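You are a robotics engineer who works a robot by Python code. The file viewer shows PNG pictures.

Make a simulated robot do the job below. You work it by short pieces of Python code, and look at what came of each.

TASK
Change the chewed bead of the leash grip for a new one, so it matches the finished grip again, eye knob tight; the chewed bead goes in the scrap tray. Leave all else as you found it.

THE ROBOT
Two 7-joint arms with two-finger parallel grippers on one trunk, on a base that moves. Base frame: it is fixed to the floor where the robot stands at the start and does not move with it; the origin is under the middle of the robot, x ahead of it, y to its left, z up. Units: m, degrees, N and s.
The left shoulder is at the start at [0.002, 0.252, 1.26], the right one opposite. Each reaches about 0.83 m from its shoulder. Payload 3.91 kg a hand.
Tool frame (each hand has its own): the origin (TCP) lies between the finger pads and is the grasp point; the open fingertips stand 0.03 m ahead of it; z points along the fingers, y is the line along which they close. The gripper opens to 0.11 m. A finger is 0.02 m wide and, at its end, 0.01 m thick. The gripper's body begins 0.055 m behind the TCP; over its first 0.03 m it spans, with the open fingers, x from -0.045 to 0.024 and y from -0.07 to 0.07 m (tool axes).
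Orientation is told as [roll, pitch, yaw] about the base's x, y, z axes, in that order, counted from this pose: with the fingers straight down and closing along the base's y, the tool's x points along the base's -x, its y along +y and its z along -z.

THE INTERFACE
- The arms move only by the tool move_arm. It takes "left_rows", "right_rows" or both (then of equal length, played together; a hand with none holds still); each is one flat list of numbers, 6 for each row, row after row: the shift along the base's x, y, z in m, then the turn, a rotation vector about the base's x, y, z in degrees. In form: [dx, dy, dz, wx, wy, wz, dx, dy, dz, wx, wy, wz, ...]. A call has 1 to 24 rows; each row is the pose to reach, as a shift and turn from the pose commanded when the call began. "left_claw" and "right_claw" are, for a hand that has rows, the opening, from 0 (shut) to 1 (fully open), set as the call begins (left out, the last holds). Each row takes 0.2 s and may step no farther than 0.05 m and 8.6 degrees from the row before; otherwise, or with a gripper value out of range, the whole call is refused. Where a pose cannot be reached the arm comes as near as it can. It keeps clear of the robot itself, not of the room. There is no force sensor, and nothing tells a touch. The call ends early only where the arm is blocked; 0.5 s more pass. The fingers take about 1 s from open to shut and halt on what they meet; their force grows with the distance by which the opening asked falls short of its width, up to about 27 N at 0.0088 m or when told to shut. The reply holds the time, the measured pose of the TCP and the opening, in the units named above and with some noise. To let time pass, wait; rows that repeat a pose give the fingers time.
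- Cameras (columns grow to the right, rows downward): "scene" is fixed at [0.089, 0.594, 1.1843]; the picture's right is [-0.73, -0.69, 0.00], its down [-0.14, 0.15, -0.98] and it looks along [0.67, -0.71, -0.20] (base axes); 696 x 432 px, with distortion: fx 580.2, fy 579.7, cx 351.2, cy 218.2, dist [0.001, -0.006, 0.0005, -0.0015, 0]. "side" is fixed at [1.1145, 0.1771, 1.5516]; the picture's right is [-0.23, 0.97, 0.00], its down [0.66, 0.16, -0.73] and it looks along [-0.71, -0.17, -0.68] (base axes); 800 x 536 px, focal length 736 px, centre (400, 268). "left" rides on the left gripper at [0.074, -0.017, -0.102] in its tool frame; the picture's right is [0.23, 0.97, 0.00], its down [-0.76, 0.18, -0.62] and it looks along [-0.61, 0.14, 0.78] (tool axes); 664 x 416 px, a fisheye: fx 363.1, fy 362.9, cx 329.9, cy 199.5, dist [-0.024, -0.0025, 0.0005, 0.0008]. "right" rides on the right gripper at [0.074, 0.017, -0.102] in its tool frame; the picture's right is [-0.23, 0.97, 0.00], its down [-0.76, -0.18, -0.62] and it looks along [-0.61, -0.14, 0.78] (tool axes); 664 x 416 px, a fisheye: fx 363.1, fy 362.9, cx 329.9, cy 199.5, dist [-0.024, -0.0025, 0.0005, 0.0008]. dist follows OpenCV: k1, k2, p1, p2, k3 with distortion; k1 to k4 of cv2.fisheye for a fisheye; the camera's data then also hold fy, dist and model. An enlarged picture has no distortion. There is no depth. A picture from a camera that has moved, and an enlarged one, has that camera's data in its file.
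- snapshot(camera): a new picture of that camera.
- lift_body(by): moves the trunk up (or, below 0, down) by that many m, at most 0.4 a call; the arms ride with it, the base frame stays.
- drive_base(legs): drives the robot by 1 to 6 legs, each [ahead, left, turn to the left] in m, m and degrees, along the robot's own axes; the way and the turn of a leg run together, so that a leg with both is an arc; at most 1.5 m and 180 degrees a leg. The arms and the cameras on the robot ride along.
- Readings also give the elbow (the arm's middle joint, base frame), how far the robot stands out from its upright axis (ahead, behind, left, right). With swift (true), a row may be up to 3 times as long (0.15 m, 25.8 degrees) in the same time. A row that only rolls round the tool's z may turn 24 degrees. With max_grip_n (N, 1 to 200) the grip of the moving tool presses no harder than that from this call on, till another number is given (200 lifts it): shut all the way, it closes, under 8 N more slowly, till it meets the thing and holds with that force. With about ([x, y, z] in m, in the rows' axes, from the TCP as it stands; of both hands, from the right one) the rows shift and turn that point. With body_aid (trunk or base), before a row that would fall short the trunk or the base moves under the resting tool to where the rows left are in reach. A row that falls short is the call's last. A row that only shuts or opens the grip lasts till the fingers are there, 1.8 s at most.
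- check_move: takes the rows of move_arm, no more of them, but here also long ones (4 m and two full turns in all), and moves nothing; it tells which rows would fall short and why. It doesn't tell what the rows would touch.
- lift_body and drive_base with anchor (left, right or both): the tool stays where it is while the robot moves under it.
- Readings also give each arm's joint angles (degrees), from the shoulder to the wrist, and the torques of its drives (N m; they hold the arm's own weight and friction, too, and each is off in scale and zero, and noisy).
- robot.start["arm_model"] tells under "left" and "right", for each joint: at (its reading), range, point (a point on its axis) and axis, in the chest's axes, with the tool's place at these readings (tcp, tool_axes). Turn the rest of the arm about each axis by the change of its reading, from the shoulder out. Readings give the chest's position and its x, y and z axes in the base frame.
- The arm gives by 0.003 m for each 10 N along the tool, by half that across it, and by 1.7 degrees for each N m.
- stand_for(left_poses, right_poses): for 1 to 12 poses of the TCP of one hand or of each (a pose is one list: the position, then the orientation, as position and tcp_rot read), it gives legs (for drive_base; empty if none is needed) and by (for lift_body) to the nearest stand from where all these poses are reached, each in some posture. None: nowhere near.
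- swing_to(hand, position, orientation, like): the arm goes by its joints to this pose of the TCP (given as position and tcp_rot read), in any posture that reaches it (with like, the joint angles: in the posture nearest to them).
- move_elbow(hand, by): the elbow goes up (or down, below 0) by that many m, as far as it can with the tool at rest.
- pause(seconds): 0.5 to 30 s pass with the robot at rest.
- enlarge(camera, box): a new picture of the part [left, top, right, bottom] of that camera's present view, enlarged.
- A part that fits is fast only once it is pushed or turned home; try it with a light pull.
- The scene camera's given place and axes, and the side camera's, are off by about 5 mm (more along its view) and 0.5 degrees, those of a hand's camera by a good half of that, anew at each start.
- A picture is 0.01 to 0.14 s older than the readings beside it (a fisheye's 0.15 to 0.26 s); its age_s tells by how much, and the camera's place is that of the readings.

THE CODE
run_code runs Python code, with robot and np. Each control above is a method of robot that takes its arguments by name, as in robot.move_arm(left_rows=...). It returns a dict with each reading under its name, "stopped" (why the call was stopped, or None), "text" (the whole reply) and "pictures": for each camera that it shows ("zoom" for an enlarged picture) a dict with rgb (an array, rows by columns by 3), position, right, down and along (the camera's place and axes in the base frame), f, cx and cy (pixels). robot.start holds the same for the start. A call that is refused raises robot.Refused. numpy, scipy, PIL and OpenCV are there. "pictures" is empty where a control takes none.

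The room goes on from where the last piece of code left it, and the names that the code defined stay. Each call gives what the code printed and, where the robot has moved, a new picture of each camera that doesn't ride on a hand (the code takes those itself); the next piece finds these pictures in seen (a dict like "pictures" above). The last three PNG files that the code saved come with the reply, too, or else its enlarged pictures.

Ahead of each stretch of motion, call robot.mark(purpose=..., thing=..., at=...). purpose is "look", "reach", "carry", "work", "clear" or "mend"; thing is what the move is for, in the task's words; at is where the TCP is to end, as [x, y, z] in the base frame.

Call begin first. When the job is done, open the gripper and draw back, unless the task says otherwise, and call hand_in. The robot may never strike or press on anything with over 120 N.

Request:
begin()

```text
The code runs in /workdir/runs/start0.
t: 0.0
left_position: [0.3736, 0.2182, 1.1656]
left_tcp_rot: [0.0, 0.1, 0.0]
left_gripper_width: 0.11
left_joint angles: [101.5, 49.6, -78.0, 117.3, 100.0, -102.3, 69.1]
left_joint torques: [15.13, -0.54, 6.73, -1.17, -0.09, 0.07, 0.06]
left_elbow: [0.2403, 0.4858, 1.2865]
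right_position: [0.5709, -0.1775, 0.9998]
right_tcp_rot: [0.1, 0.2, 0.0]
right_gripper_width: 0.1101
right_joint angles: [61.9, 3.9, -22.1, 62.7, 22.1, -113.6, 19.2]
right_joint torques: [14.06, -0.97, 2.08, 5.05, -0.03, -0.06, 0.01]
right_elbow: [0.2909, -0.2663, 1.0914]
trunk travel left (down, up): [-0.514, 0.0]
robot x, y, heading: [-0.0005, 0.0006, -0.0]
stands out: [0.619, 0.28, 0.555, 0.331]
chest position: [-0.0182, -0.0001, 1.2628]
chest axes: [[0.9929, 0.0, -0.1193], [0.0, 1.0, 0.0], [0.1193, 0.0, 0.9929]]
at 0 s; pictures: scene, side
```

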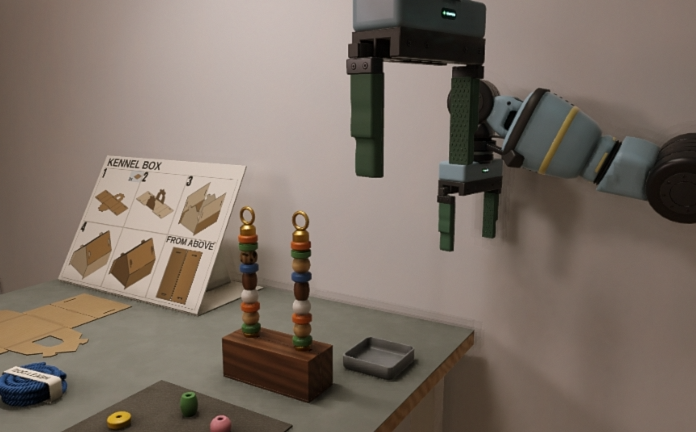

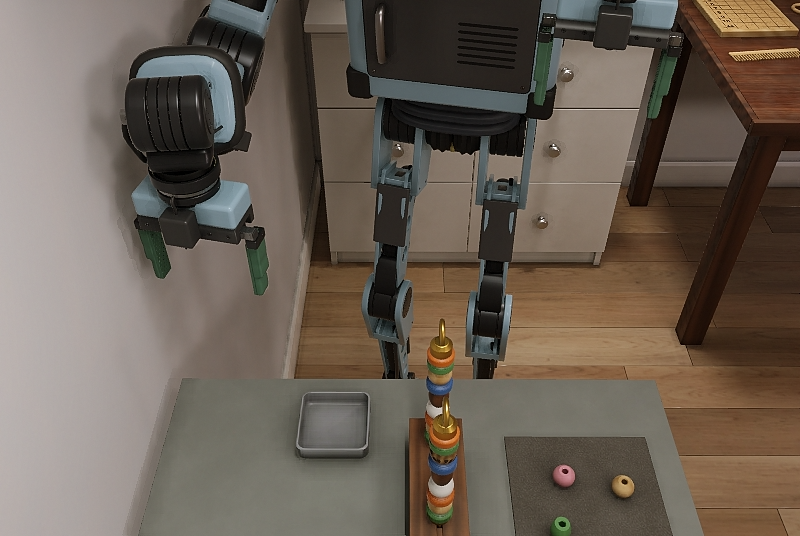

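```python
from PIL import Image
import cv2
def save(p,name):
    Image.fromarray(p['rgb']).save(name)
def info(p):
    return {k:(np.round(v,4).tolist() if k!='rgb' and not isinstance(v,str) and v is not None else (v if k!='rgb' else v.shape)) for k,v in p.items()}
print(robot.start.keys())
print(robot.start['arm_model'])
for c,p in robot.start['pictures'].items(): print(c,info(p))
z=robot.enlarge(camera='scene',box=[190,190,370,410]); save(z['pictures']['zoom'],'a.png'); print(info(z['pictures']['zoom']))
z=robot.enlarge(camera='side',box=[370,300,520,536]); save(z['pictures']['zoom'],'b.png')
z=robot.enlarge(camera='scene',box=[0,300,320,432]); save(z['pictures']['zoom'],'c.png')
```

```text
dict_keys(['stopped', 'text', 't', 'left_position', 'left_tcp_rot', 'left_gripper_width', 'left_joint angles', 'left_joint torques', 'left_elbow', 'right_position', 'right_tcp_rot', 'right_gripper_width', 'right_joint angles', 'right_joint torques', 'right_elbow', 'trunk travel left (down, up)', 'robot x, y, heading', 'stands out', 'chest position', 'chest axes', 'pictures', 'arm_model'])
{'left': {'at': [101.47, 49.58, -78.0, 117.26, 100.02, -102.28, 69.05], 'range': [[-66.0, 170.0], [-23.0, 147.0], [-147.0, 147.0], [2.0, 144.0], [-164.0, 164.0], [-115.0, 115.0], [-172.0, 172.0]], 'point': [[0.02, 0.182, 0.0], [0.02, 0.252, 0.0], [0.0834, 0.328, 0.0129], [0.2521, 0.4863, 0.0535], [0.3101, 0.4082, 0.0867], [0.3771, 0.2176, 0.1397], [0.3836, 0.2176, 0.085]], 'axis': [[0.0, -1.0, 0.0], [-0.1988, 0.0, 0.98], [-0.6354, -0.7613, -0.1289], [0.3496, -0.1348, -0.9271], [-0.3209, 0.9125, -0.2537], [-0.9276, -0.3569, -0.1102], [-0.1184, 0.0012, 0.993]], 'slides': [False, False, False, False, False, False, False], 'tcp': [0.3996, 0.2174, -0.049], 'tool_axes': [[-0.993, 0.0006, -0.1184], [0.0008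, 1.0, -0.0012], [0.1184, -0.0012, -0.993]]}, 'right': {'at': [61.93, 3.94, -22.08, 62.66, 22.11, -113.61, 19.22], 'range': [[-66.0, 170.0], [-23.0, 147.0], [-147.0, 147.0], [2.0, 144.0], [-164.0, 164.0], [-115.0, 115.0], [-172.0, 172.0]], 'point': [[0.02, -0.182, 0.0], [0.02, -0.252, 0.0], [0.1079, -0.2589, -0.0469], [0.3267, -0.2636, -0.1321], [0.4237, -0.2409, -0.1065], [0.5933, -0.1779, -0.0021], [0.5998, -0.1779, -0.0567]], 'axis': [[0.0, -1.0, 0.0], [-0.4705, 0.0, -0.8824], [0.8803, -0.0687, -0.4694], [0.1208, -0.9245, 0.3617], [0.8118, 0.3016, 0.4999], [0.3269, -0.9443, 0.0389], [0.1182, 0.0, -0.993]], 'slides': [False, False, False, False, False, False, False], 'tcp': [0.6157, -0.1779, -0.1908], 'tool_axes': [[-0.993, -0.0001, -0.1182], [-0.0001, 1.0, 0.0], [0.1182, 0.0, -0.993]]}}
scene {'position': [0.089, 0.594, 1.1843], 'right': [-0.7275, -0.6861, 0.0], 'down': [-0.1393, 0.1477, -0.9792], 'along': [0.6718, -0.7124, -0.203], 'f': 580.2, 'cx': 351.2, 'cy': 218.2, 'fy': 579.7, 'dist': [0.001, -0.006, 0.0005, -0.0015, 0.0], 'model': 'radial', 'age_s': 0.122, 'rgb': (432, 696, 3)}
right {'position': [0.4967, -0.1611, 1.1036], 'right': [0.2291, 0.9735, -0.0011], 'down': [0.7616, -0.1785, 0.6231], 'along': [0.6063, -0.1436, -0.7822], 'f': 363.1, 'cx': 329.9, 'cy': 199.5, 'fy': 362.9, 'dist': [-0.024, -0.0025, 0.0005, 0.0008], 'model': 'fisheye', 'age_s': 0.243, 'rgb': (416, 664, 3)}
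left {'position': [0.2997, 0.1992, 1.2681], 'right': [-0.2263, 0.9741, -0.0004], 'down': [0.762, 0.1773, 0.6229], 'along': [0.6068, 0.1406, -0.7823], 'f': 363.1, 'cx': 329.9, 'cy': 199.5, 'fy': 362.9, 'dist': [-0.024, -0.0025, 0.0005, 0.0008], 'model': 'fisheye', 'age_s': 0.207, 'rgb': (416, 664, 3)}
side {'position': [1.1145, 0.1771, 1.5516], 'right': [-0.2303, 0.9731, 0.0], 'down': [0.6602, 0.1562, -0.7347], 'along': [-0.715, -0.1692, -0.6784], 'f': 736.3, 'cx': 400.0, 'cy': 268.0, 'age_s': 0.13, 'rgb': (536, 800, 3)}
{'position': [0.089, 0.594, 1.1843], 'right': [-0.7275, -0.6861, 0.0], 'down': [-0.1393, 0.1477, -0.9792], 'along': [0.6718, -0.7124, -0.203], 'f': 1144.2, 'cx': 488.0, 'cy': 55.6, 'age_s': 0.122, 'rgb': (434, 696, 3)}
at 0 s; pictures: a.png, b.png, c.png
```

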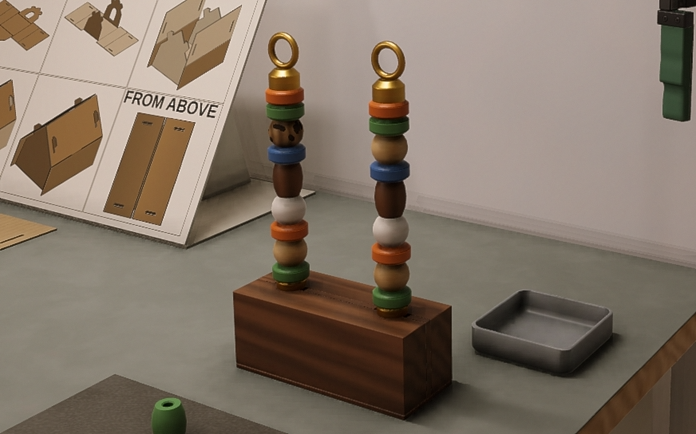

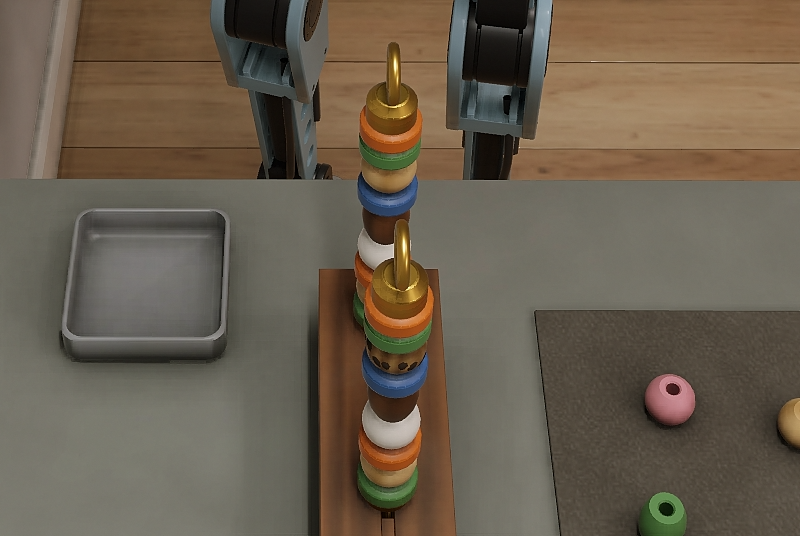

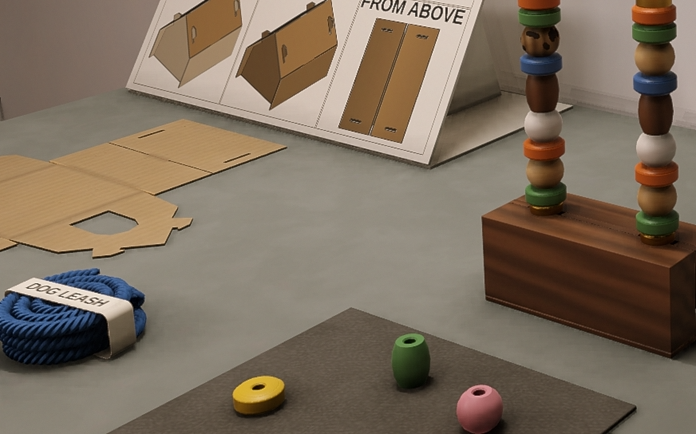

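```python
for c in ['left','right']:
    p=robot.snapshot(camera=c)['pictures'][c]; save(p,c+'.png')
z=robot.enlarge(camera='scene',box=[220,200,330,280]); save(z['pictures']['zoom'],'a.png')
```

```text
at 0 s; pictures: left.png, right.png, a.png
```

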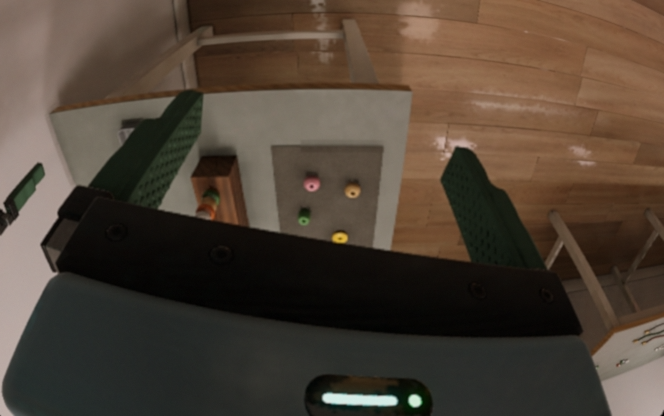

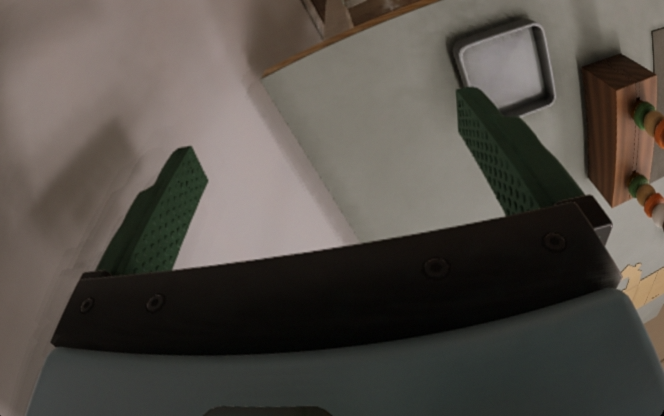

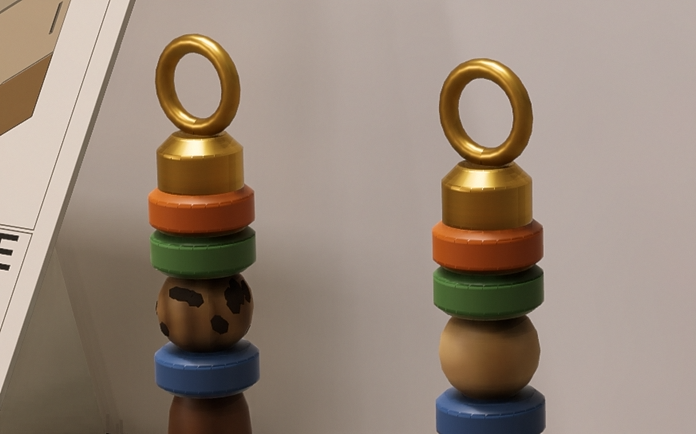

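```python
Z={}
def zoom(cam,box,name):
    p=robot.enlarge(camera=cam,box=box)['pictures']['zoom']; Z[name]=p; save(p,name+'.png'); return p
zoom('side',[400,470,490,536],'foot')
zoom('side',[490,420,700,536],'mat')
zoom('left',[250,130,400,260],'lmat')
```

```text
at 0 s; pictures: foot.png, mat.png, lmat.png
```

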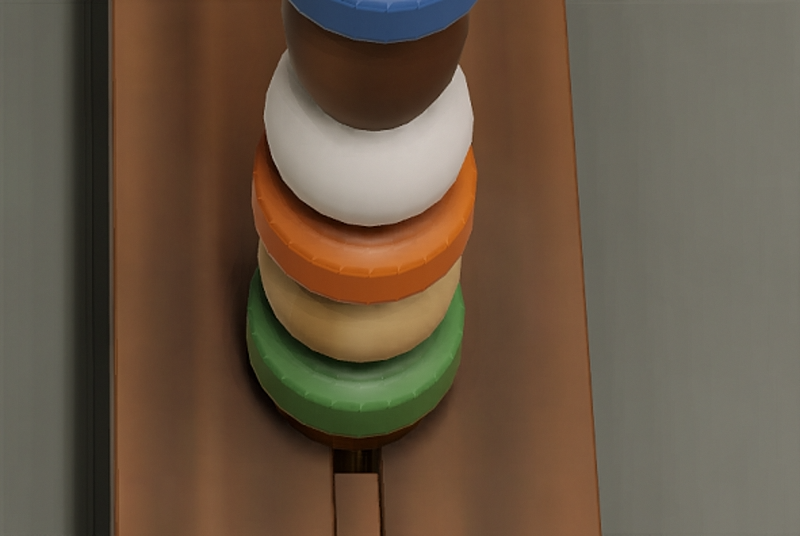

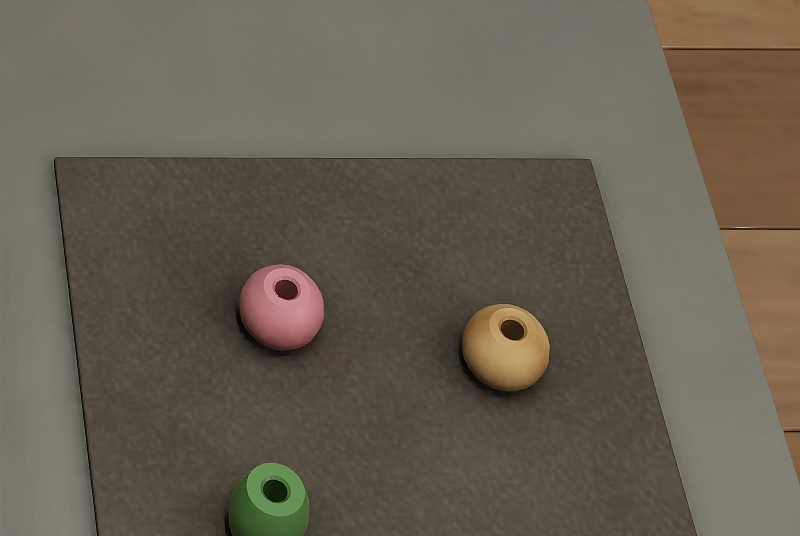

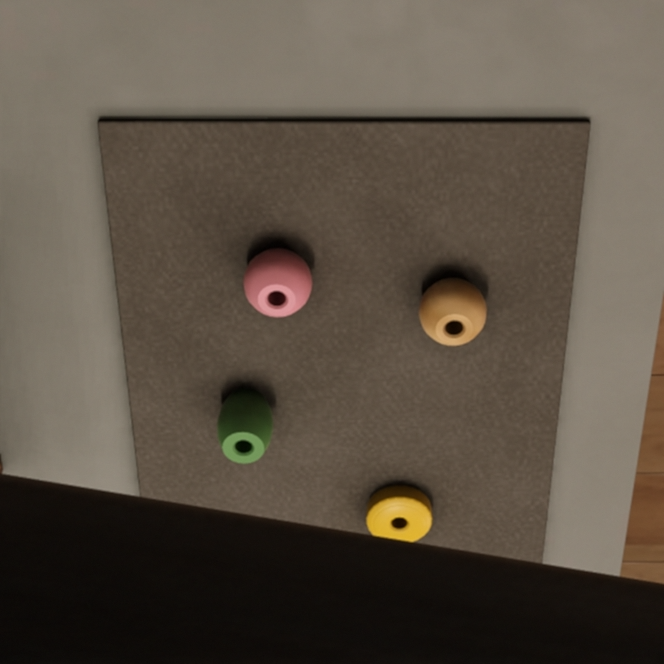

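```python
def ray(p,u,v):
    r,d,a=[np.array(p[k],float) for k in ('right','down','along')]
    f=p['f']; fy=p.get('fy',f)
    if p.get('model')=='fisheye':
        K=np.array([[f,0,p['cx']],[0,fy,p['cy']],[0,0,1.]])
        x,y=cv2.fisheye.undistortPoints(np.array([[[u,v]]],float),K,np.array(p['dist'],float))[0,0]
    elif p.get('model')=='radial':
        K=np.array([[f,0,p['cx']],[0,fy,p['cy']],[0,0,1.]])
        x,y=cv2.undistortPoints(np.array([[[u,v]]],float),K,np.array(p['dist'],float))[0,0]
    else:
        x,y=(u-p['cx'])/f,(v-p['cy'])/fy
    w=a+x*r+y*d
    return np.array(p['position'],float),w/np.linalg.norm(w)
def proj(p,X):
    r,d,a=[np.array(p[k],float) for k in ('right','down','along')]
    q=np.atleast_2d(np.array(X,float))-np.array(p['position'])
    c=np.stack([q@r,q@d,q@a],-1)
    f=p['f']; fy=p.get('fy',f)
    K=np.array([[f,0,p['cx']],[0,fy,p['cy']],[0,0,1.]])
    if p.get('model')=='fisheye':
        o=cv2.fisheye.projectPoints(c[None].astype(float),np.zeros(3),np.zeros(3),K,np.array(p['dist'],float))[0][0]
    elif p.get('model')=='radial':
        o=cv2.projectPoints(c,np.zeros(3),np.zeros(3),K,np.array(p['dist'],float))[0][:,0]
    else:
        o=np.stack([f*c[:,0]/c[:,2]+p['cx'],fy*c[:,1]/c[:,2]+p['cy']],-1)
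    return o if np.ndim(X)>1 else o[0]
def tri(*rs):
    A=np.zeros((3,3));b=np.zeros(3)
    for o,w in rs:
        M=np.eye(3)-np.outer(w,w);A+=M;b+=M@o
    X=np.linalg.solve(A,b)
    return X,[float(np.linalg.norm(np.cross(X-o,w))) for o,w in rs]
def onz(r,z):
    o,w=r; return o+w*(z-o[2])/w[2]
zoom('scene',[205,200,305,285],'s_top')
zoom('side',[400,390,490,480],'d_top')
zoom('side',[395,310,485,400],'d_top2')
for k in Z: print(k,info(Z[k]))
```

```text
foot {'position': [1.1145, 0.1771, 1.5516], 'right': [-0.2303, 0.9731, 0.0], 'down': [0.6602, 0.1562, -0.7347], 'along': [-0.715, -0.1692, -0.6784], 'f': 5979.8, 'cx': 34.5, 'cy': -1640.5, 'age_s': 0.13, 'rgb': (536, 800, 3)}
mat {'position': [1.1145, 0.1771, 1.5516], 'right': [-0.2303, 0.9731, 0.0], 'down': [0.6602, 0.1562, -0.7347], 'along': [-0.715, -0.1692, -0.6784], 'f': 2805.0, 'cx': -342.9, 'cy': -485.0, 'age_s': 0.13, 'rgb': (536, 800, 3)}
lmat {'position': [0.2997, 0.1992, 1.2681], 'right': [-0.2263, 0.9741, -0.0004], 'down': [0.762, 0.1773, 0.6229], 'along': [0.6068, 0.1406, -0.7823], 'f': 1561.2, 'cx': 354.2, 'cy': 352.0, 'age_s': 0.207, 'rgb': (664, 664, 3)}
s_top {'position': [0.089, 0.594, 1.1843], 'right': [-0.7275, -0.6861, 0.0], 'down': [-0.1393, 0.1477, -0.9792], 'along': [0.6718, -0.7124, -0.203], 'f': 2960.2, 'cx': 838.4, 'cy': 93.0, 'age_s': 0.122, 'rgb': (434, 696, 3)}
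d_top {'position': [1.1145, 0.1771, 1.5516], 'right': [-0.2303, 0.9731, 0.0], 'down': [0.6602, 0.1562, -0.7347], 'along': [-0.715, -0.1692, -0.6784], 'f': 4385.2, 'cx': 132.0, 'cy': -726.6, 'age_s': 0.13, 'rgb': (536, 800, 3)}
d_top2 {'position': [1.1145, 0.1771, 1.5516], 'right': [-0.2303, 0.9731, 0.0], 'down': [0.6602, 0.1562, -0.7347], 'along': [-0.715, -0.1692, -0.6784], 'f': 4385.2, 'cx': 161.8, 'cy': -250.1, 'age_s': 0.13, 'rgb': (536, 800, 3)}
at 0 s; pictures: s_top.png, d_top.png, d_top2.png
```

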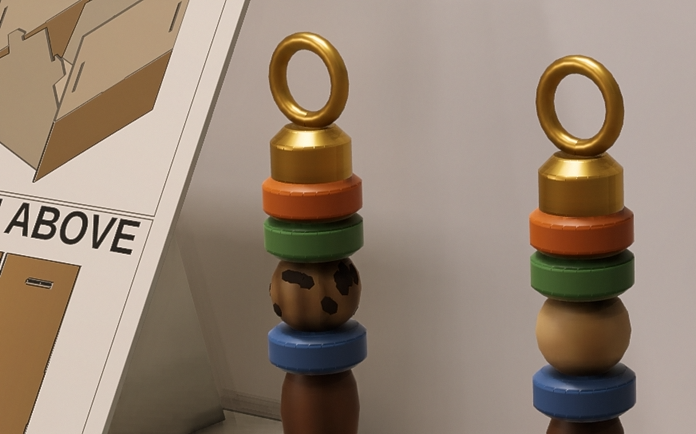

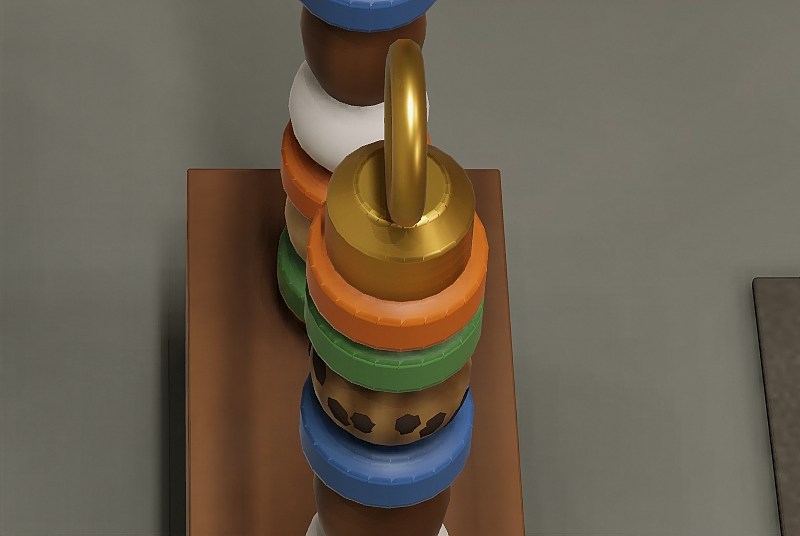

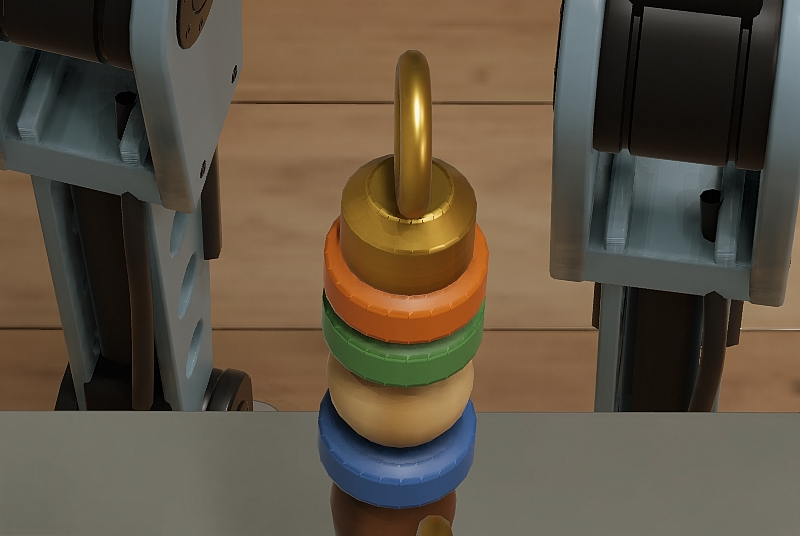

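```python
np.set_printoptions(precision=4,suppress=True)
S=robot.start['pictures']
Xf,e=tri(ray(Z['s_top'],308,80),ray(Z['d_top'],405.5,133));print('far ring',Xf,e)
Xn,e=tri(ray(Z['s_top'],579.5,106),ray(Z['d_top2'],413,135));print('near ring',Xn,e)
# pink bead hole top
zoom('scene',[170,380,260,432],'s_beads')
zoom('scene',[210,310,350,410],'s_block')
zoom('right',[560,30,664,240],'r_block')
print('tan',tri(ray(Z['mat'],512.5,329),ray(Z['lmat'],454,327.5)))
print('pink',tri(ray(Z['mat'],286.5,289),ray(Z['lmat'],276.5,298)))
print('green',tri(ray(Z['mat'],275.5,490),ray(Z['lmat'],243.5,446)))
print('mat c1',tri(ray(Z['mat'],55,157),ray(Z['lmat'],99,122)))
print('mat c2',tri(ray(Z['mat'],591,159),ray(Z['lmat'],589.5,123)))
```

```text
far ring [0.7291 0.1257 1.0253] [0.0019393423851652716, 0.0019393423851651855]
near ring [0.641  0.1058 1.0281] [0.0012691785355966726, 0.0012691785355966535]
tan (array([0.6282, 0.3156, 0.8203]), [0.003214513929214269, 0.00321451392921421])
pink (array([0.6296, 0.2504, 0.8203]), [0.0032625249856447613, 0.003262524985644764])
green (array([0.6976, 0.2513, 0.8253]), [0.003239078491013341, 0.0032390784910133943])
mat c1 (array([0.5846, 0.1782, 0.7998]), [0.0029772157425434318, 0.002977215742543364])
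mat c2 (array([0.5471, 0.3429, 0.7996]), [0.003381746920045372, 0.003381746920045297])
at 0 s; pictures: s_beads.png, s_block.png, r_block.png
```

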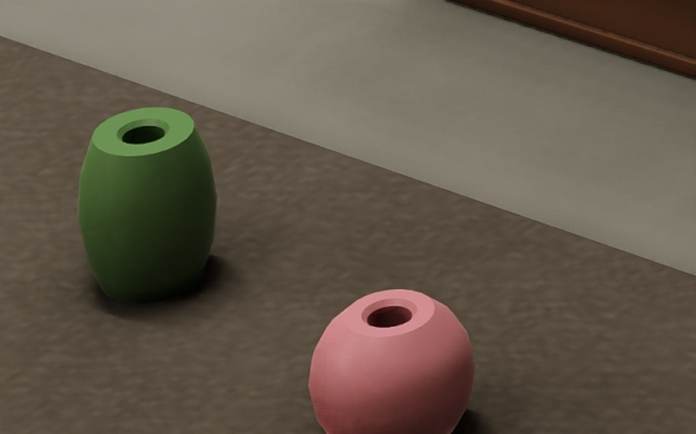

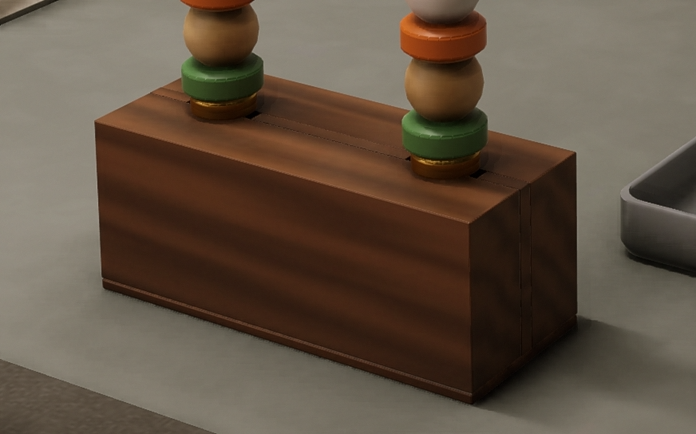

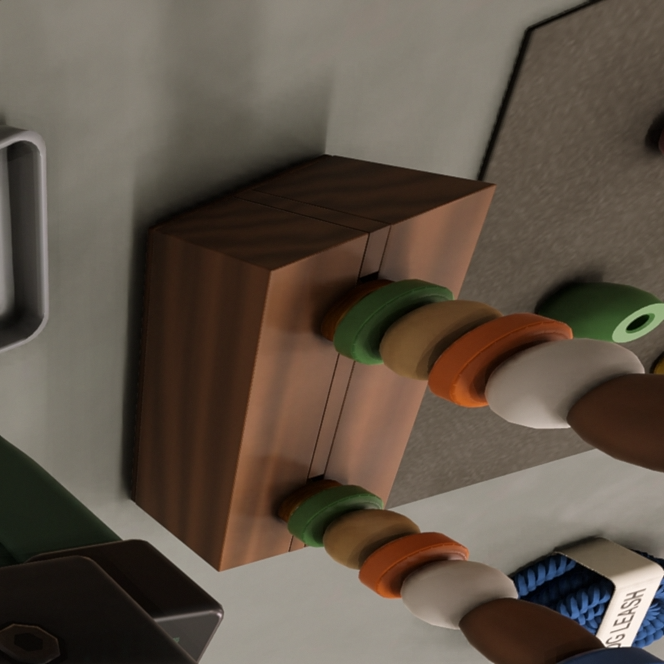

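```python
zoom('scene',[420,180,520,260],'s_rf')
zoom('side',[135,220,285,305],'d_rf')
zoom('scene',[330,110,500,190],'s_lf')
for nm,(u,v) in dict(tabFR=(181,379),tabFL=(656,381),tabR2=(139,535)).items():
    print(nm,onz(ray(S['side'],u,v),0.797))
for nm,(u,v) in dict(t1=(302,392),t2=(370,392),t3=(369,449),t4=(295,449)).items():
    print(nm,onz(ray(S['side'],u,v),0.82))
for nm,(u,v) in dict(w1=(293,378),w2=(318,180)).items():
    print(nm,onz(ray(S['side'],u,v),0.0))
```

```text
tabFR [ 0.5915 -0.2389  0.797 ]
tabFL [0.4528 0.3613 0.797 ]
tabR2 [ 0.7999 -0.1883  0.797 ]
t1 [ 0.5917 -0.0714  0.82  ]
t2 [0.5723 0.0106 0.82  ]
t3 [0.652  0.0308 0.82  ]
t4 [ 0.6717 -0.0525  0.82  ]
w1 [-0.033  -0.3884  0.    ]
w2 [-0.9039 -0.6012  0.    ]
at 0 s; pictures: s_rf.png, d_rf.png, s_lf.png
```

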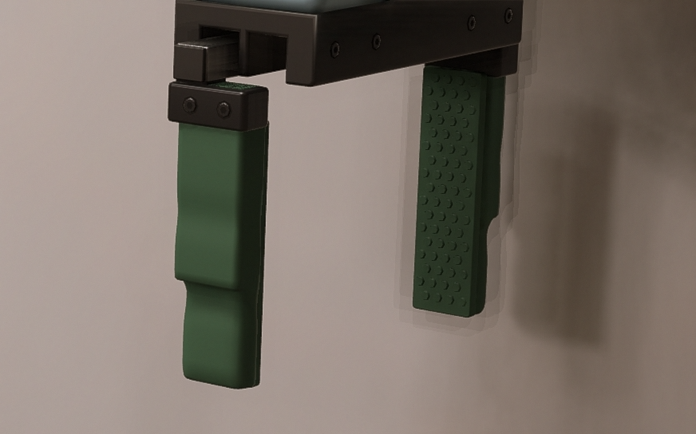

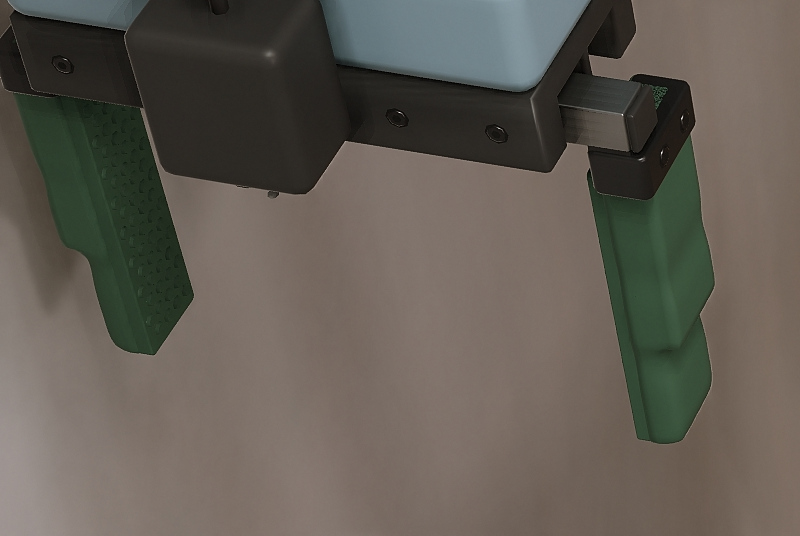

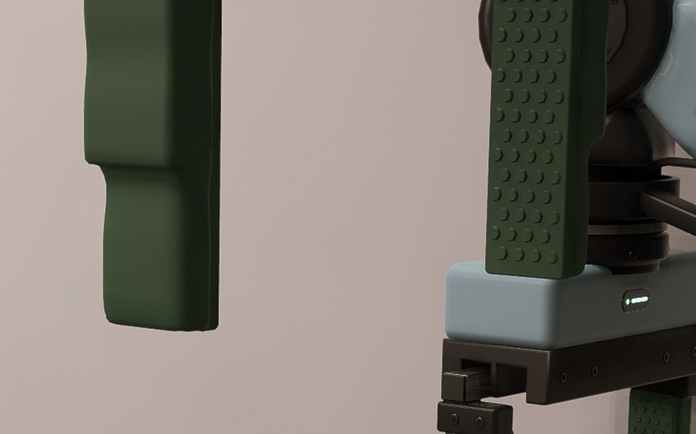

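```python
from scipy.spatial.transform import Rotation as Rot
from scipy.optimize import least_squares
R0=np.diag([-1.,1,-1])
def Rtool(rpy): return Rot.from_euler('xyz',rpy,degrees=True).as_matrix()@R0
def T(st,h): return np.array(st[h+'_position']),Rtool(st[h+'_tcp_rot'])
def corner(st,h,sx,sy,z=0.03):
    p,R=T(st,h); w=st[h+'_gripper_width']
    return p+R@np.array([sx*0.01,sy*w/2,z])
st=robot.start
for nm,h in (('s_rf','right'),('d_rf','right'),('s_lf','left')):
    for sx in (-1,1):
        for sy in (-1,1): print(nm,sx,sy,proj(Z[nm],corner(st,h,sx,sy)))
zoom('side',[520,70,700,130],'d_lf')
zoom('left',[150,70,230,150],'l_f1'); zoom('left',[420,125,500,205],'l_f2')
for nm,h in (('d_lf','left'),('l_f1','left'),('l_f2','left')):
    for sx in (-1,1):
        for sy in (-1,1): print(nm,sx,sy,proj(Z[nm],corner(st,h,sx,sy)))
```

```text
s_rf -1 -1 [386.7891 271.2841]
s_rf -1 1 [178.782  334.1322]
s_rf 1 -1 [444.6821 281.1946]
s_rf 1 1 [238.6792 345.9065]
d_rf -1 -1 [133.187 349.371]
d_rf -1 1 [612.9487 431.556 ]
d_rf 1 -1 [175.4377 287.975 ]
d_rf 1 1 [648.0128 367.3982]
s_lf -1 -1 [461.231  233.9812]
s_lf -1 1 [118.3178 275.1505]
s_lf 1 -1 [540.1121 239.9619]
s_lf 1 1 [200.9155 283.5483]
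d_lf -1 -1 [ 94.3423 288.5982]
d_lf -1 1 [553.3652 342.7648]
d_lf 1 -1 [101.7839 248.5132]
d_lf 1 1 [552.8171 300.7874]
l_f1 -1 -1 [488.7905 583.7544]
l_f1 -1 1 [2051.5087  890.0035]
l_f1 1 -1 [491.0049 296.442 ]
l_f1 1 1 [2177.9051  656.1544]
l_f2 -1 -1 [-1518.912    177.6492]
l_f2 -1 1 [174.0043 509.4135]
l_f2 1 -1 [-1516.513   -133.6006]
l_f2 1 1 [310.9315 256.0813]
at 0 s; pictures: d_lf.png, l_f1.png, l_f2.png
```

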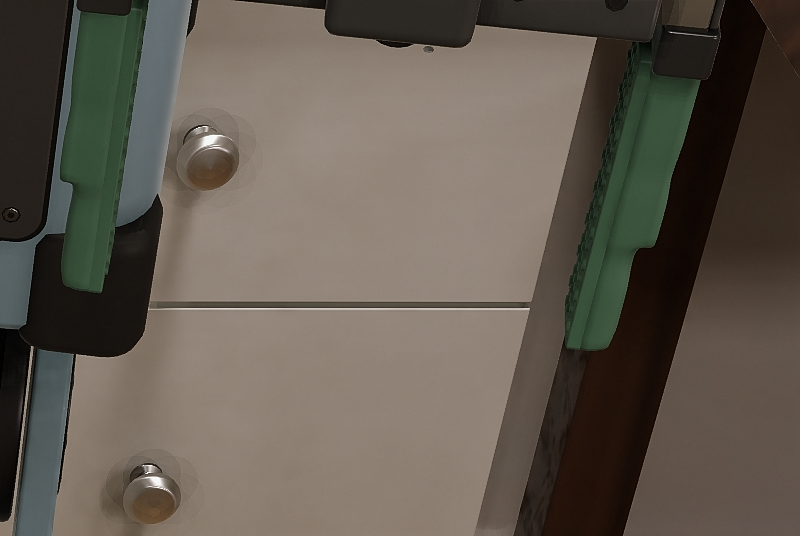

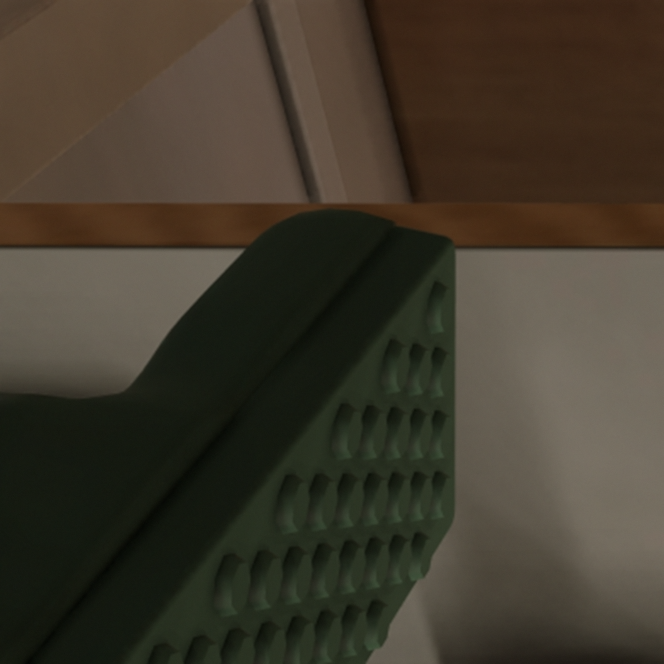

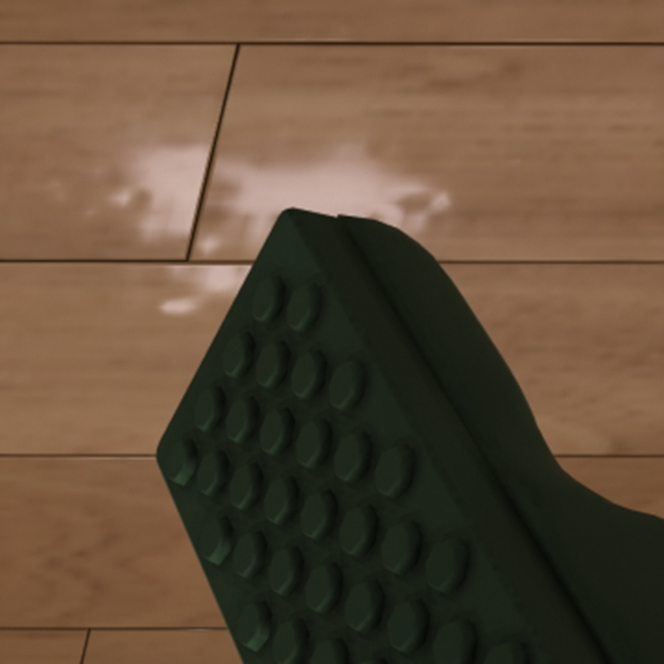

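```python
zoom('right',[150,125,230,205],'r_f1'); zoom('right',[425,70,505,150],'r_f2')
for nm,h in (('r_f1','right'),('r_f2','right')):
    for sx in (-1,1):
        for sy in (-1,1): print(nm,sx,sy,proj(Z[nm],corner(st,h,sx,sy)))
zoom('scene',[60,370,200,432],'s_yel')
```

```text
r_f1 -1 -1 [617.4726 494.4524]
r_f1 -1 1 [2287.9149  165.2624]
r_f1 1 -1 [486.0328 244.9132]
r_f1 1 1 [2288.8497 -142.252 ]
r_f2 -1 -1 [-1328.5454   879.8165]
r_f2 -1 1 [255.7958 567.5942]
r_f2 1 -1 [-1453.2103   643.1395]
r_f2 1 1 [256.6825 275.9303]
at 0 s; pictures: r_f1.png, r_f2.png, s_yel.png
```

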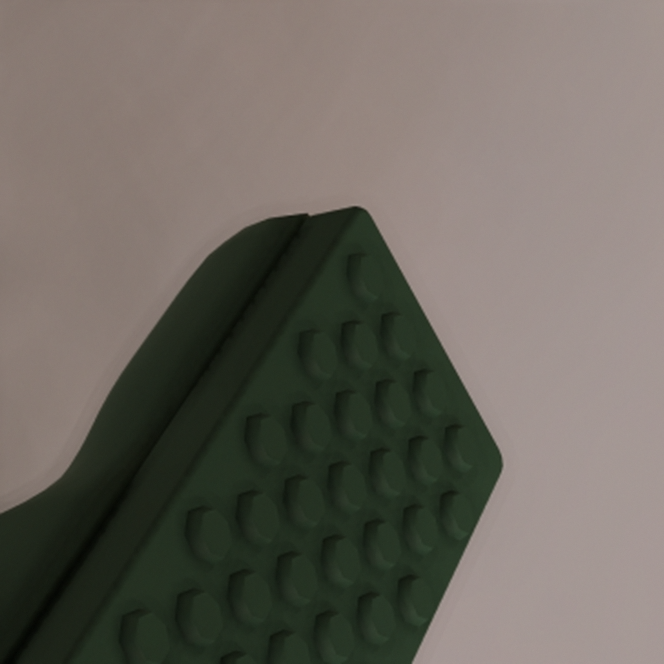

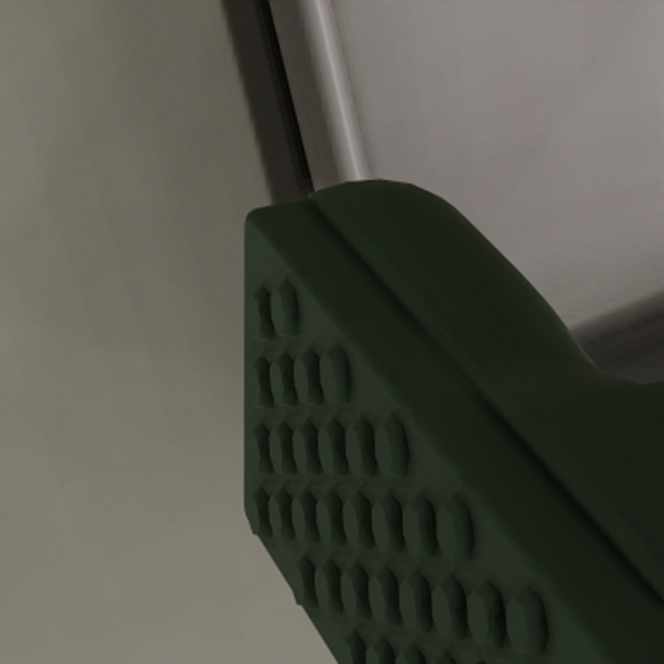

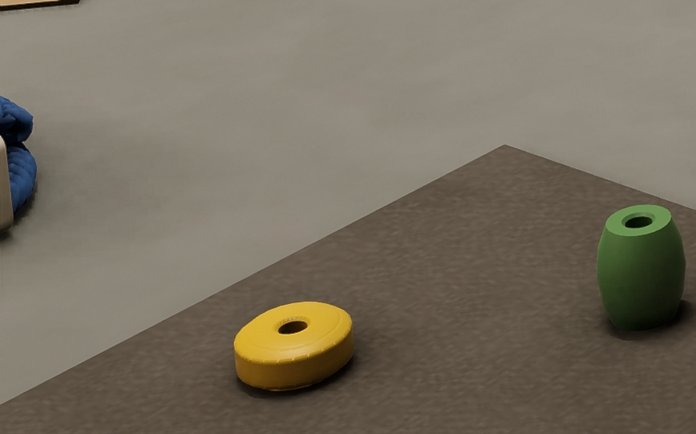

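```python
CAM={}  # name -> camera
for k in Z:
    CAM[k]={'s':'scene','d':'side','l':'left','r':'right'}.get(k[0])
CAM.update(foot='side',mat='side',lmat='left')
def corr(p,x):
    # x: shift(3, camera axes, m), rotvec(3, camera axes, rad)
    q=dict(p); B=np.array([p['right'],p['down'],p['along']],float).T
    u,_,vt=np.linalg.svd(B); B=u@vt
    q['position']=np.array(p['position'])+B@x[:3]
    B2=B@Rot.from_rotvec(x[3:6]).as_matrix()
    q['right'],q['down'],q['along']=B2.T
    return q
def padc(st,h,sx,sy):
    p,R=T(st,h); w=st[h+'_gripper_width']
    return p+R@np.array([sx*0.01,sy*(w/2+0.0004),0.03])
KN=[] # known: (pic,uv,X,sig)
for nm,h,lst in (('s_rf','right',[(-1,-1,413,309),(1,-1,470,318),(1,1,260,385)]),
 ('d_rf','right',[(-1,-1,154,355),(1,-1,194,295),(-1,1,637,439)]),
 ('s_lf','left',[(-1,-1,485,273),(1,-1,564,279),(1,1,219,329)]),
 ('d_lf','left',[(-1,-1,102,293),(-1,1,566,349)]),
 ('l_f1','left',[(1,-1,456,237),(-1,-1,454,522)]),('l_f2','left',[(1,1,289,205),(-1,1,155,457)]),
 ('r_f1','right',[(1,-1,362,204),(-1,-1,505,465)]),('r_f2','right',[(1,1,245,210),(-1,1,244,509)])):
    for sx,sy,u,v in lst: KN.append((nm,(u,v),padc(st,h,sx,sy),0.0004))
OB={'far':[('s_top',308,80),('d_top',405.5,133)],
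'near':[('s_top',579.5,106),('d_top2',413,135)],
'tan':[('mat',512.5,328),('lmat',454,328)],
'pink':[('mat',286.5,288),('lmat',276.5,298.5),('s_beads',389,312)],
'green':[('mat',275.5,489),('lmat',243.5,446.5),('s_beads',143,131),('r_block',639,322)],
'yel':[('lmat',399.5,523),('s_yel',292,323)],
'm1':[('mat',55,157),('lmat',99,122),('r_block',528,30)],
'm2':[('mat',591,159),('lmat',589.5,123)],
'b1':[('s_block',469,224),('d_top',499.5,169.5),('r_block',495,184)],
'b2':[('s_block',576,152),('d_top',188,169.5),('r_block',271,270)],
'b3':[('s_block',257,76),('r_block',221,571)],
}
cams=['scene','side','left','right']
def solve():
    names=[n for n in OB]
    X0=[tri(*[ray(Z[a],u,v) for a,u,v in OB[n]])[0] for n in names]
    def res(x):
        C={c:x[6*i:6*i+6] for i,c in enumerate(cams)}
        P={}
        def g(a):
            if a not in P: P[a]=corr(Z[a],C[CAM[a]])
            return P[a]
        r=[]
        for i,c in enumerate(cams):
            s=1 if i<2 else 0.6
            r+=list(C[c]/(s*np.array([.004,.004,.009,.007,.007,.007])))
        for a,uv,X,sg in KN:
            p=g(a); d=(X-p['position'])@p['along']
            r+=list((proj(p,X)-uv)*d/p['f']/sg)
        for j,n in enumerate(names):
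            X=x[24+3*j:27+3*j]
            for a,u,v in OB[n]:
                p=g(a); d=(X-p['position'])@p['along']
                r+=list((proj(p,X)-[u,v])*d/p['f']/0.0004)
        return np.array(r)
    s=least_squares(res,np.r_[np.zeros(24),np.ravel(X0)],x_scale=0.001)
    cov=np.linalg.inv(s.jac.T@s.jac); sd=np.sqrt(np.diag(cov))
    C={c:s.x[6*i:6*i+6] for i,c in enumerate(cams)}
    PT={n:s.x[24+3*j:27+3*j] for j,n in enumerate(names)}
    for c in cams: print(c,C[c][:3]*1000,np.degrees(C[c][3:]))
    for j,n in enumerate(names): print(n,PT[n],sd[24+3*j:27+3*j]*1000)
    print('rms',np.sqrt(np.mean(s.fun[24:]**2)),np.round(s.fun[24:],1))
    return C,PT
C,PT=solve()
```

```text
scene [-1.2261 -4.02   -1.2853] [ 0.4783 -0.372   0.0685]
side [-4.978  -0.968  -3.3025] [-0.0007  0.0796  0.1372]
left [ 1.5671  2.9431 -0.2443] [-0.2284  0.0263  0.1299]
right [4.383  5.322  9.7174] [ 1.5972 -0.1391  0.4181]
far [0.7389 0.1241 1.0357] [0.7507 0.6626 0.6957]
near [0.6509 0.104  1.0376] [0.6346 0.5683 0.5535]
tan [0.6313 0.315  0.824 ] [0.742  0.497  0.8453]
pink [0.633  0.2499 0.8241] [0.6888 0.4481 0.7052]
green [0.7011 0.2504 0.8283] [0.6822 0.4661 0.77  ]
yel [0.7416 0.3227 0.8148] [1.1702 0.5917 1.1419]
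m1 [0.5873 0.1778 0.8025] [0.6491 0.4423 0.7172]
m2 [0.5504 0.3424 0.803 ] [0.7643 0.5166 0.8491]
b1 [0.6148 0.1268 0.8595] [0.5277 0.3927 0.541 ]
b2 [0.6279 0.0687 0.8595] [0.4886 0.3649 0.5114]
b3 [0.763  0.0948 0.8597] [0.6572 0.4721 0.7508]
rms 1.6715868135481347 [-0.6  0.5  0.2  1.3  2.   0.9 -0.3  0.8  0.6  0.  -0.5 -0.6 -1.5 -0.4
 -1.5 -0.2  0.9 -1.1  1.1  0.6 -0.9 -0.9 -0.   0.3  0.5  1.4 -0.1 -1.1
 -0.2 -0.4 -1.   1.  -0.1  2.6 -0.2 -2.7  0.7  0.3  0.  -0.   0.   0.
 -0.3  0.2 -0.2 -0.3  0.  -0.  -0.  -0.   0.2 -0.   0.   0.9  0.8  0.6
 -0.8  1.4 -0.8 -0.8  1.8  2.6  2.2  2.6  0.4  1.3  1.   0.9  0.8 -0.6
 -0.3 -1.7  0.3  1.8 -0.6  0.   0.6  0.2  0.9  0.6  0.1  0.2  0.5  0.8
  1.4  1.9  0.2 -0.6  0.9  2.4 -5.1 -8.  -3.1 -8.3]
at 0 s; pictures: none, as the robot has not moved
```

```python
del OB['b3']
C,PT=solve()
zoom('scene',[225,200,275,345],'s_far')
def cz(name): return corr(Z[name],C[CAM[name]])
def onvert(p,u,v,xy):
    o,w=ray(p,u,v); t=((np.array(xy[:2])-o[:2])@w[:2])/(w[:2]@w[:2]); return o+t*w
p=cz('s_top'); F=PT['far']
def wid(p,u1,u2,v,xy):
    a=onvert(p,u1,v,xy);b=onvert(p,u2,v,xy);return np.linalg.norm(a-b),(a+b)/2
for nm,u1,u2,v in (('knob top',270,352,146),('knob bot',271,353,178),('or top',262,362,186),('or bot',263,363,204),('gr top',264,363,226),('gr bot',265,364,246),('ball',269,361,291),('blue top',268,367,336),('blue bot',269,368,356)):
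    print(nm,wid(p,u1,u2,v,F))
print(onvert(p,305,32,F),onvert(p,310,128,F))
p=cz('s_block')
print('foot far',wid(p,181,263,75,F),'foot near',wid(p,402,487,133,PT['near']))
```

```text
scene [-1.2939 -5.3561 -0.3733] [ 0.3266 -0.3597 -0.1327]
side [-0.8607 -2.2984 -2.7597] [-0.0803 -0.1857  0.1093]
left [ 1.583   3.2584 -0.1413] [-0.1061  0.0509 -0.0467]
right [3.6138 2.1608 8.0229] [0.2254 0.1959 0.0703]
far [0.7372 0.1251 1.0347] [0.7556 0.6602 0.696 ]
near [0.6496 0.1047 1.037 ] [0.6372 0.5668 0.5534]
tan [0.6303 0.315  0.8237] [0.7448 0.4952 0.8466]
pink [0.6319 0.2499 0.8237] [0.6916 0.4462 0.7056]
green [0.6997 0.251  0.8289] [0.6865 0.4647 0.77  ]
yel [0.74   0.3227 0.8141] [1.1727 0.5892 1.1421]
m1 [0.5874 0.1775 0.8018] [0.6489 0.4417 0.7193]
m2 [0.5494 0.3422 0.8026] [0.7665 0.5164 0.852 ]
b1 [0.6141 0.1269 0.8594] [0.5285 0.3915 0.5412]
b2 [0.6276 0.0689 0.8596] [0.4886 0.3644 0.5115]
rms 0.5245566541501805 [-0.7 -0.6  0.1  0.4  1.6 -0.1 -0.1  0.8  0.8  0.1 -1.1 -0.4 -0.8  0.
 -0.7  0.4  1.3 -0.5  1.2  0.5 -0.2 -1.   0.1 -0.2  0.5  1.  -0.1 -0.6
 -0.3  0.1 -0.  -0.4  0.6  0.4 -0.3 -1.  -0.2  1.2  0.  -0.   0.   0.
 -0.1  0.1 -0.1 -0.1 -0.1  0.   0.1  0.  -0.2 -0.2  0.   0.2 -0.1  0.2
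  0.2 -0.5  0.2  0.2 -0.3 -0.2 -0.4 -0.2  0.1  0.3  0.3  0.2 -0.2  1.2
 -1.  -1.   1.   0.3 -0.5  0.   0.5  0.1 -0.3 -0.4  0.1  0.1 -0.2 -0.4
 -0.3  0.2  0.2 -0.6 -0.2  0.3]
knob top (np.float64(0.021945985047989888), array([0.737 , 0.125 , 1.0165]))
knob bot (np.float64(0.021995477387584596), array([0.737 , 0.125 , 1.0076]))
or top (np.float64(0.02683572269259798), array([0.737 , 0.1251, 1.0053]))
or bot (np.float64(0.02687124928949697), array([0.7369, 0.1251, 1.0003]))
gr top (np.float64(0.02664361289145801), array([0.737 , 0.1251, 0.9941]))
gr bot (np.float64(0.026682659766334365), array([0.7369, 0.125 , 0.9885]))
ball (np.float64(0.02487410175103458), array([0.7371, 0.1253, 0.9757]))
blue top (np.float64(0.02685566900947031), array([0.7369, 0.1251, 0.9629]))
blue bot (np.float64(0.026895563177794207), array([0.7369, 0.125 , 0.9572]))
[0.7374 0.1254 1.048 ] [0.7372 0.125  1.0215]
foot far (np.float64(0.02676054385699347), array([0.737 , 0.1252, 0.8714])) foot near (np.float64(0.026527688738918684), array([0.6495, 0.1049, 0.8707]))
at 0 s; pictures: s_far.png
```

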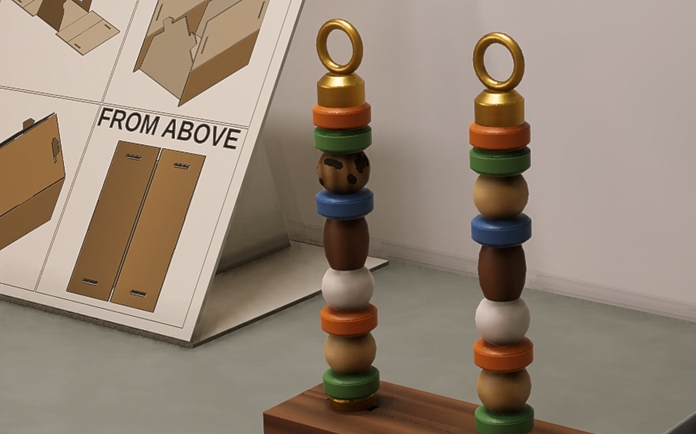

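```python
ROD=np.array([0.737,0.125]); TAN=PT['tan'][:2]
Y=13.3
ps=corr(S['side'],C['side'])
tr=[onz(ray(ps,u,v),0.822) for u,v in ((302,392),(370,392),(369,449),(295,449))]; TRAY=np.mean(tr,0)[:2]; print('tray',TRAY)
def P(xy,z,yaw=Y): return [float(xy[0]),float(xy[1]),z,0,0,yaw]
knob=[P(ROD,1.055),P(ROD,1.09),P(ROD,1.055,Y+179)]
rod=[P(ROD,0.998),P(ROD,1.09)]
def tryit(nm,**k):
    try: r=robot.stand_for(**k); print(nm,r['text'])
    except Exception as e: print(nm,'ERR',e)
tryit('R knob, L beads',left_poses=rod+[P(TAN,0.835),P(TRAY,0.845)],right_poses=knob)
tryit('L knob, R beads',right_poses=rod+[P(TAN,0.835),P(TRAY,0.845)],left_poses=knob)
tryit('L all',left_poses=knob+rod+[P(TAN,0.835),P(TRAY,0.845)])
tryit('R all',right_poses=knob+rod+[P(TAN,0.835),P(TRAY,0.845)])
zoom('side',[300,150,600,400],'d_legs')
zoom('left',[150,0,450,130],'l_tab')
zoom('scene',[400,280,520,432],'s_wall')
```

```text
tray [ 0.6237 -0.0245]
R knob, L beads legs: [[0.3, 0.075, 0.0]]
by: -0.1
L knob, R beads legs: [[0.75, 0.6, 0.0], [0.0, 0.0, -90.0]]
by: -0.1
L all legs: [[0.225, 0.0, 0.0]]
by: -0.1
R all legs: [[0.15, 0.225, 0.0], [0.0, 0.0, 15.0]]
by: -0.1
at 0 s; pictures: scene, side, d_legs.png, l_tab.png, s_wall.png
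```

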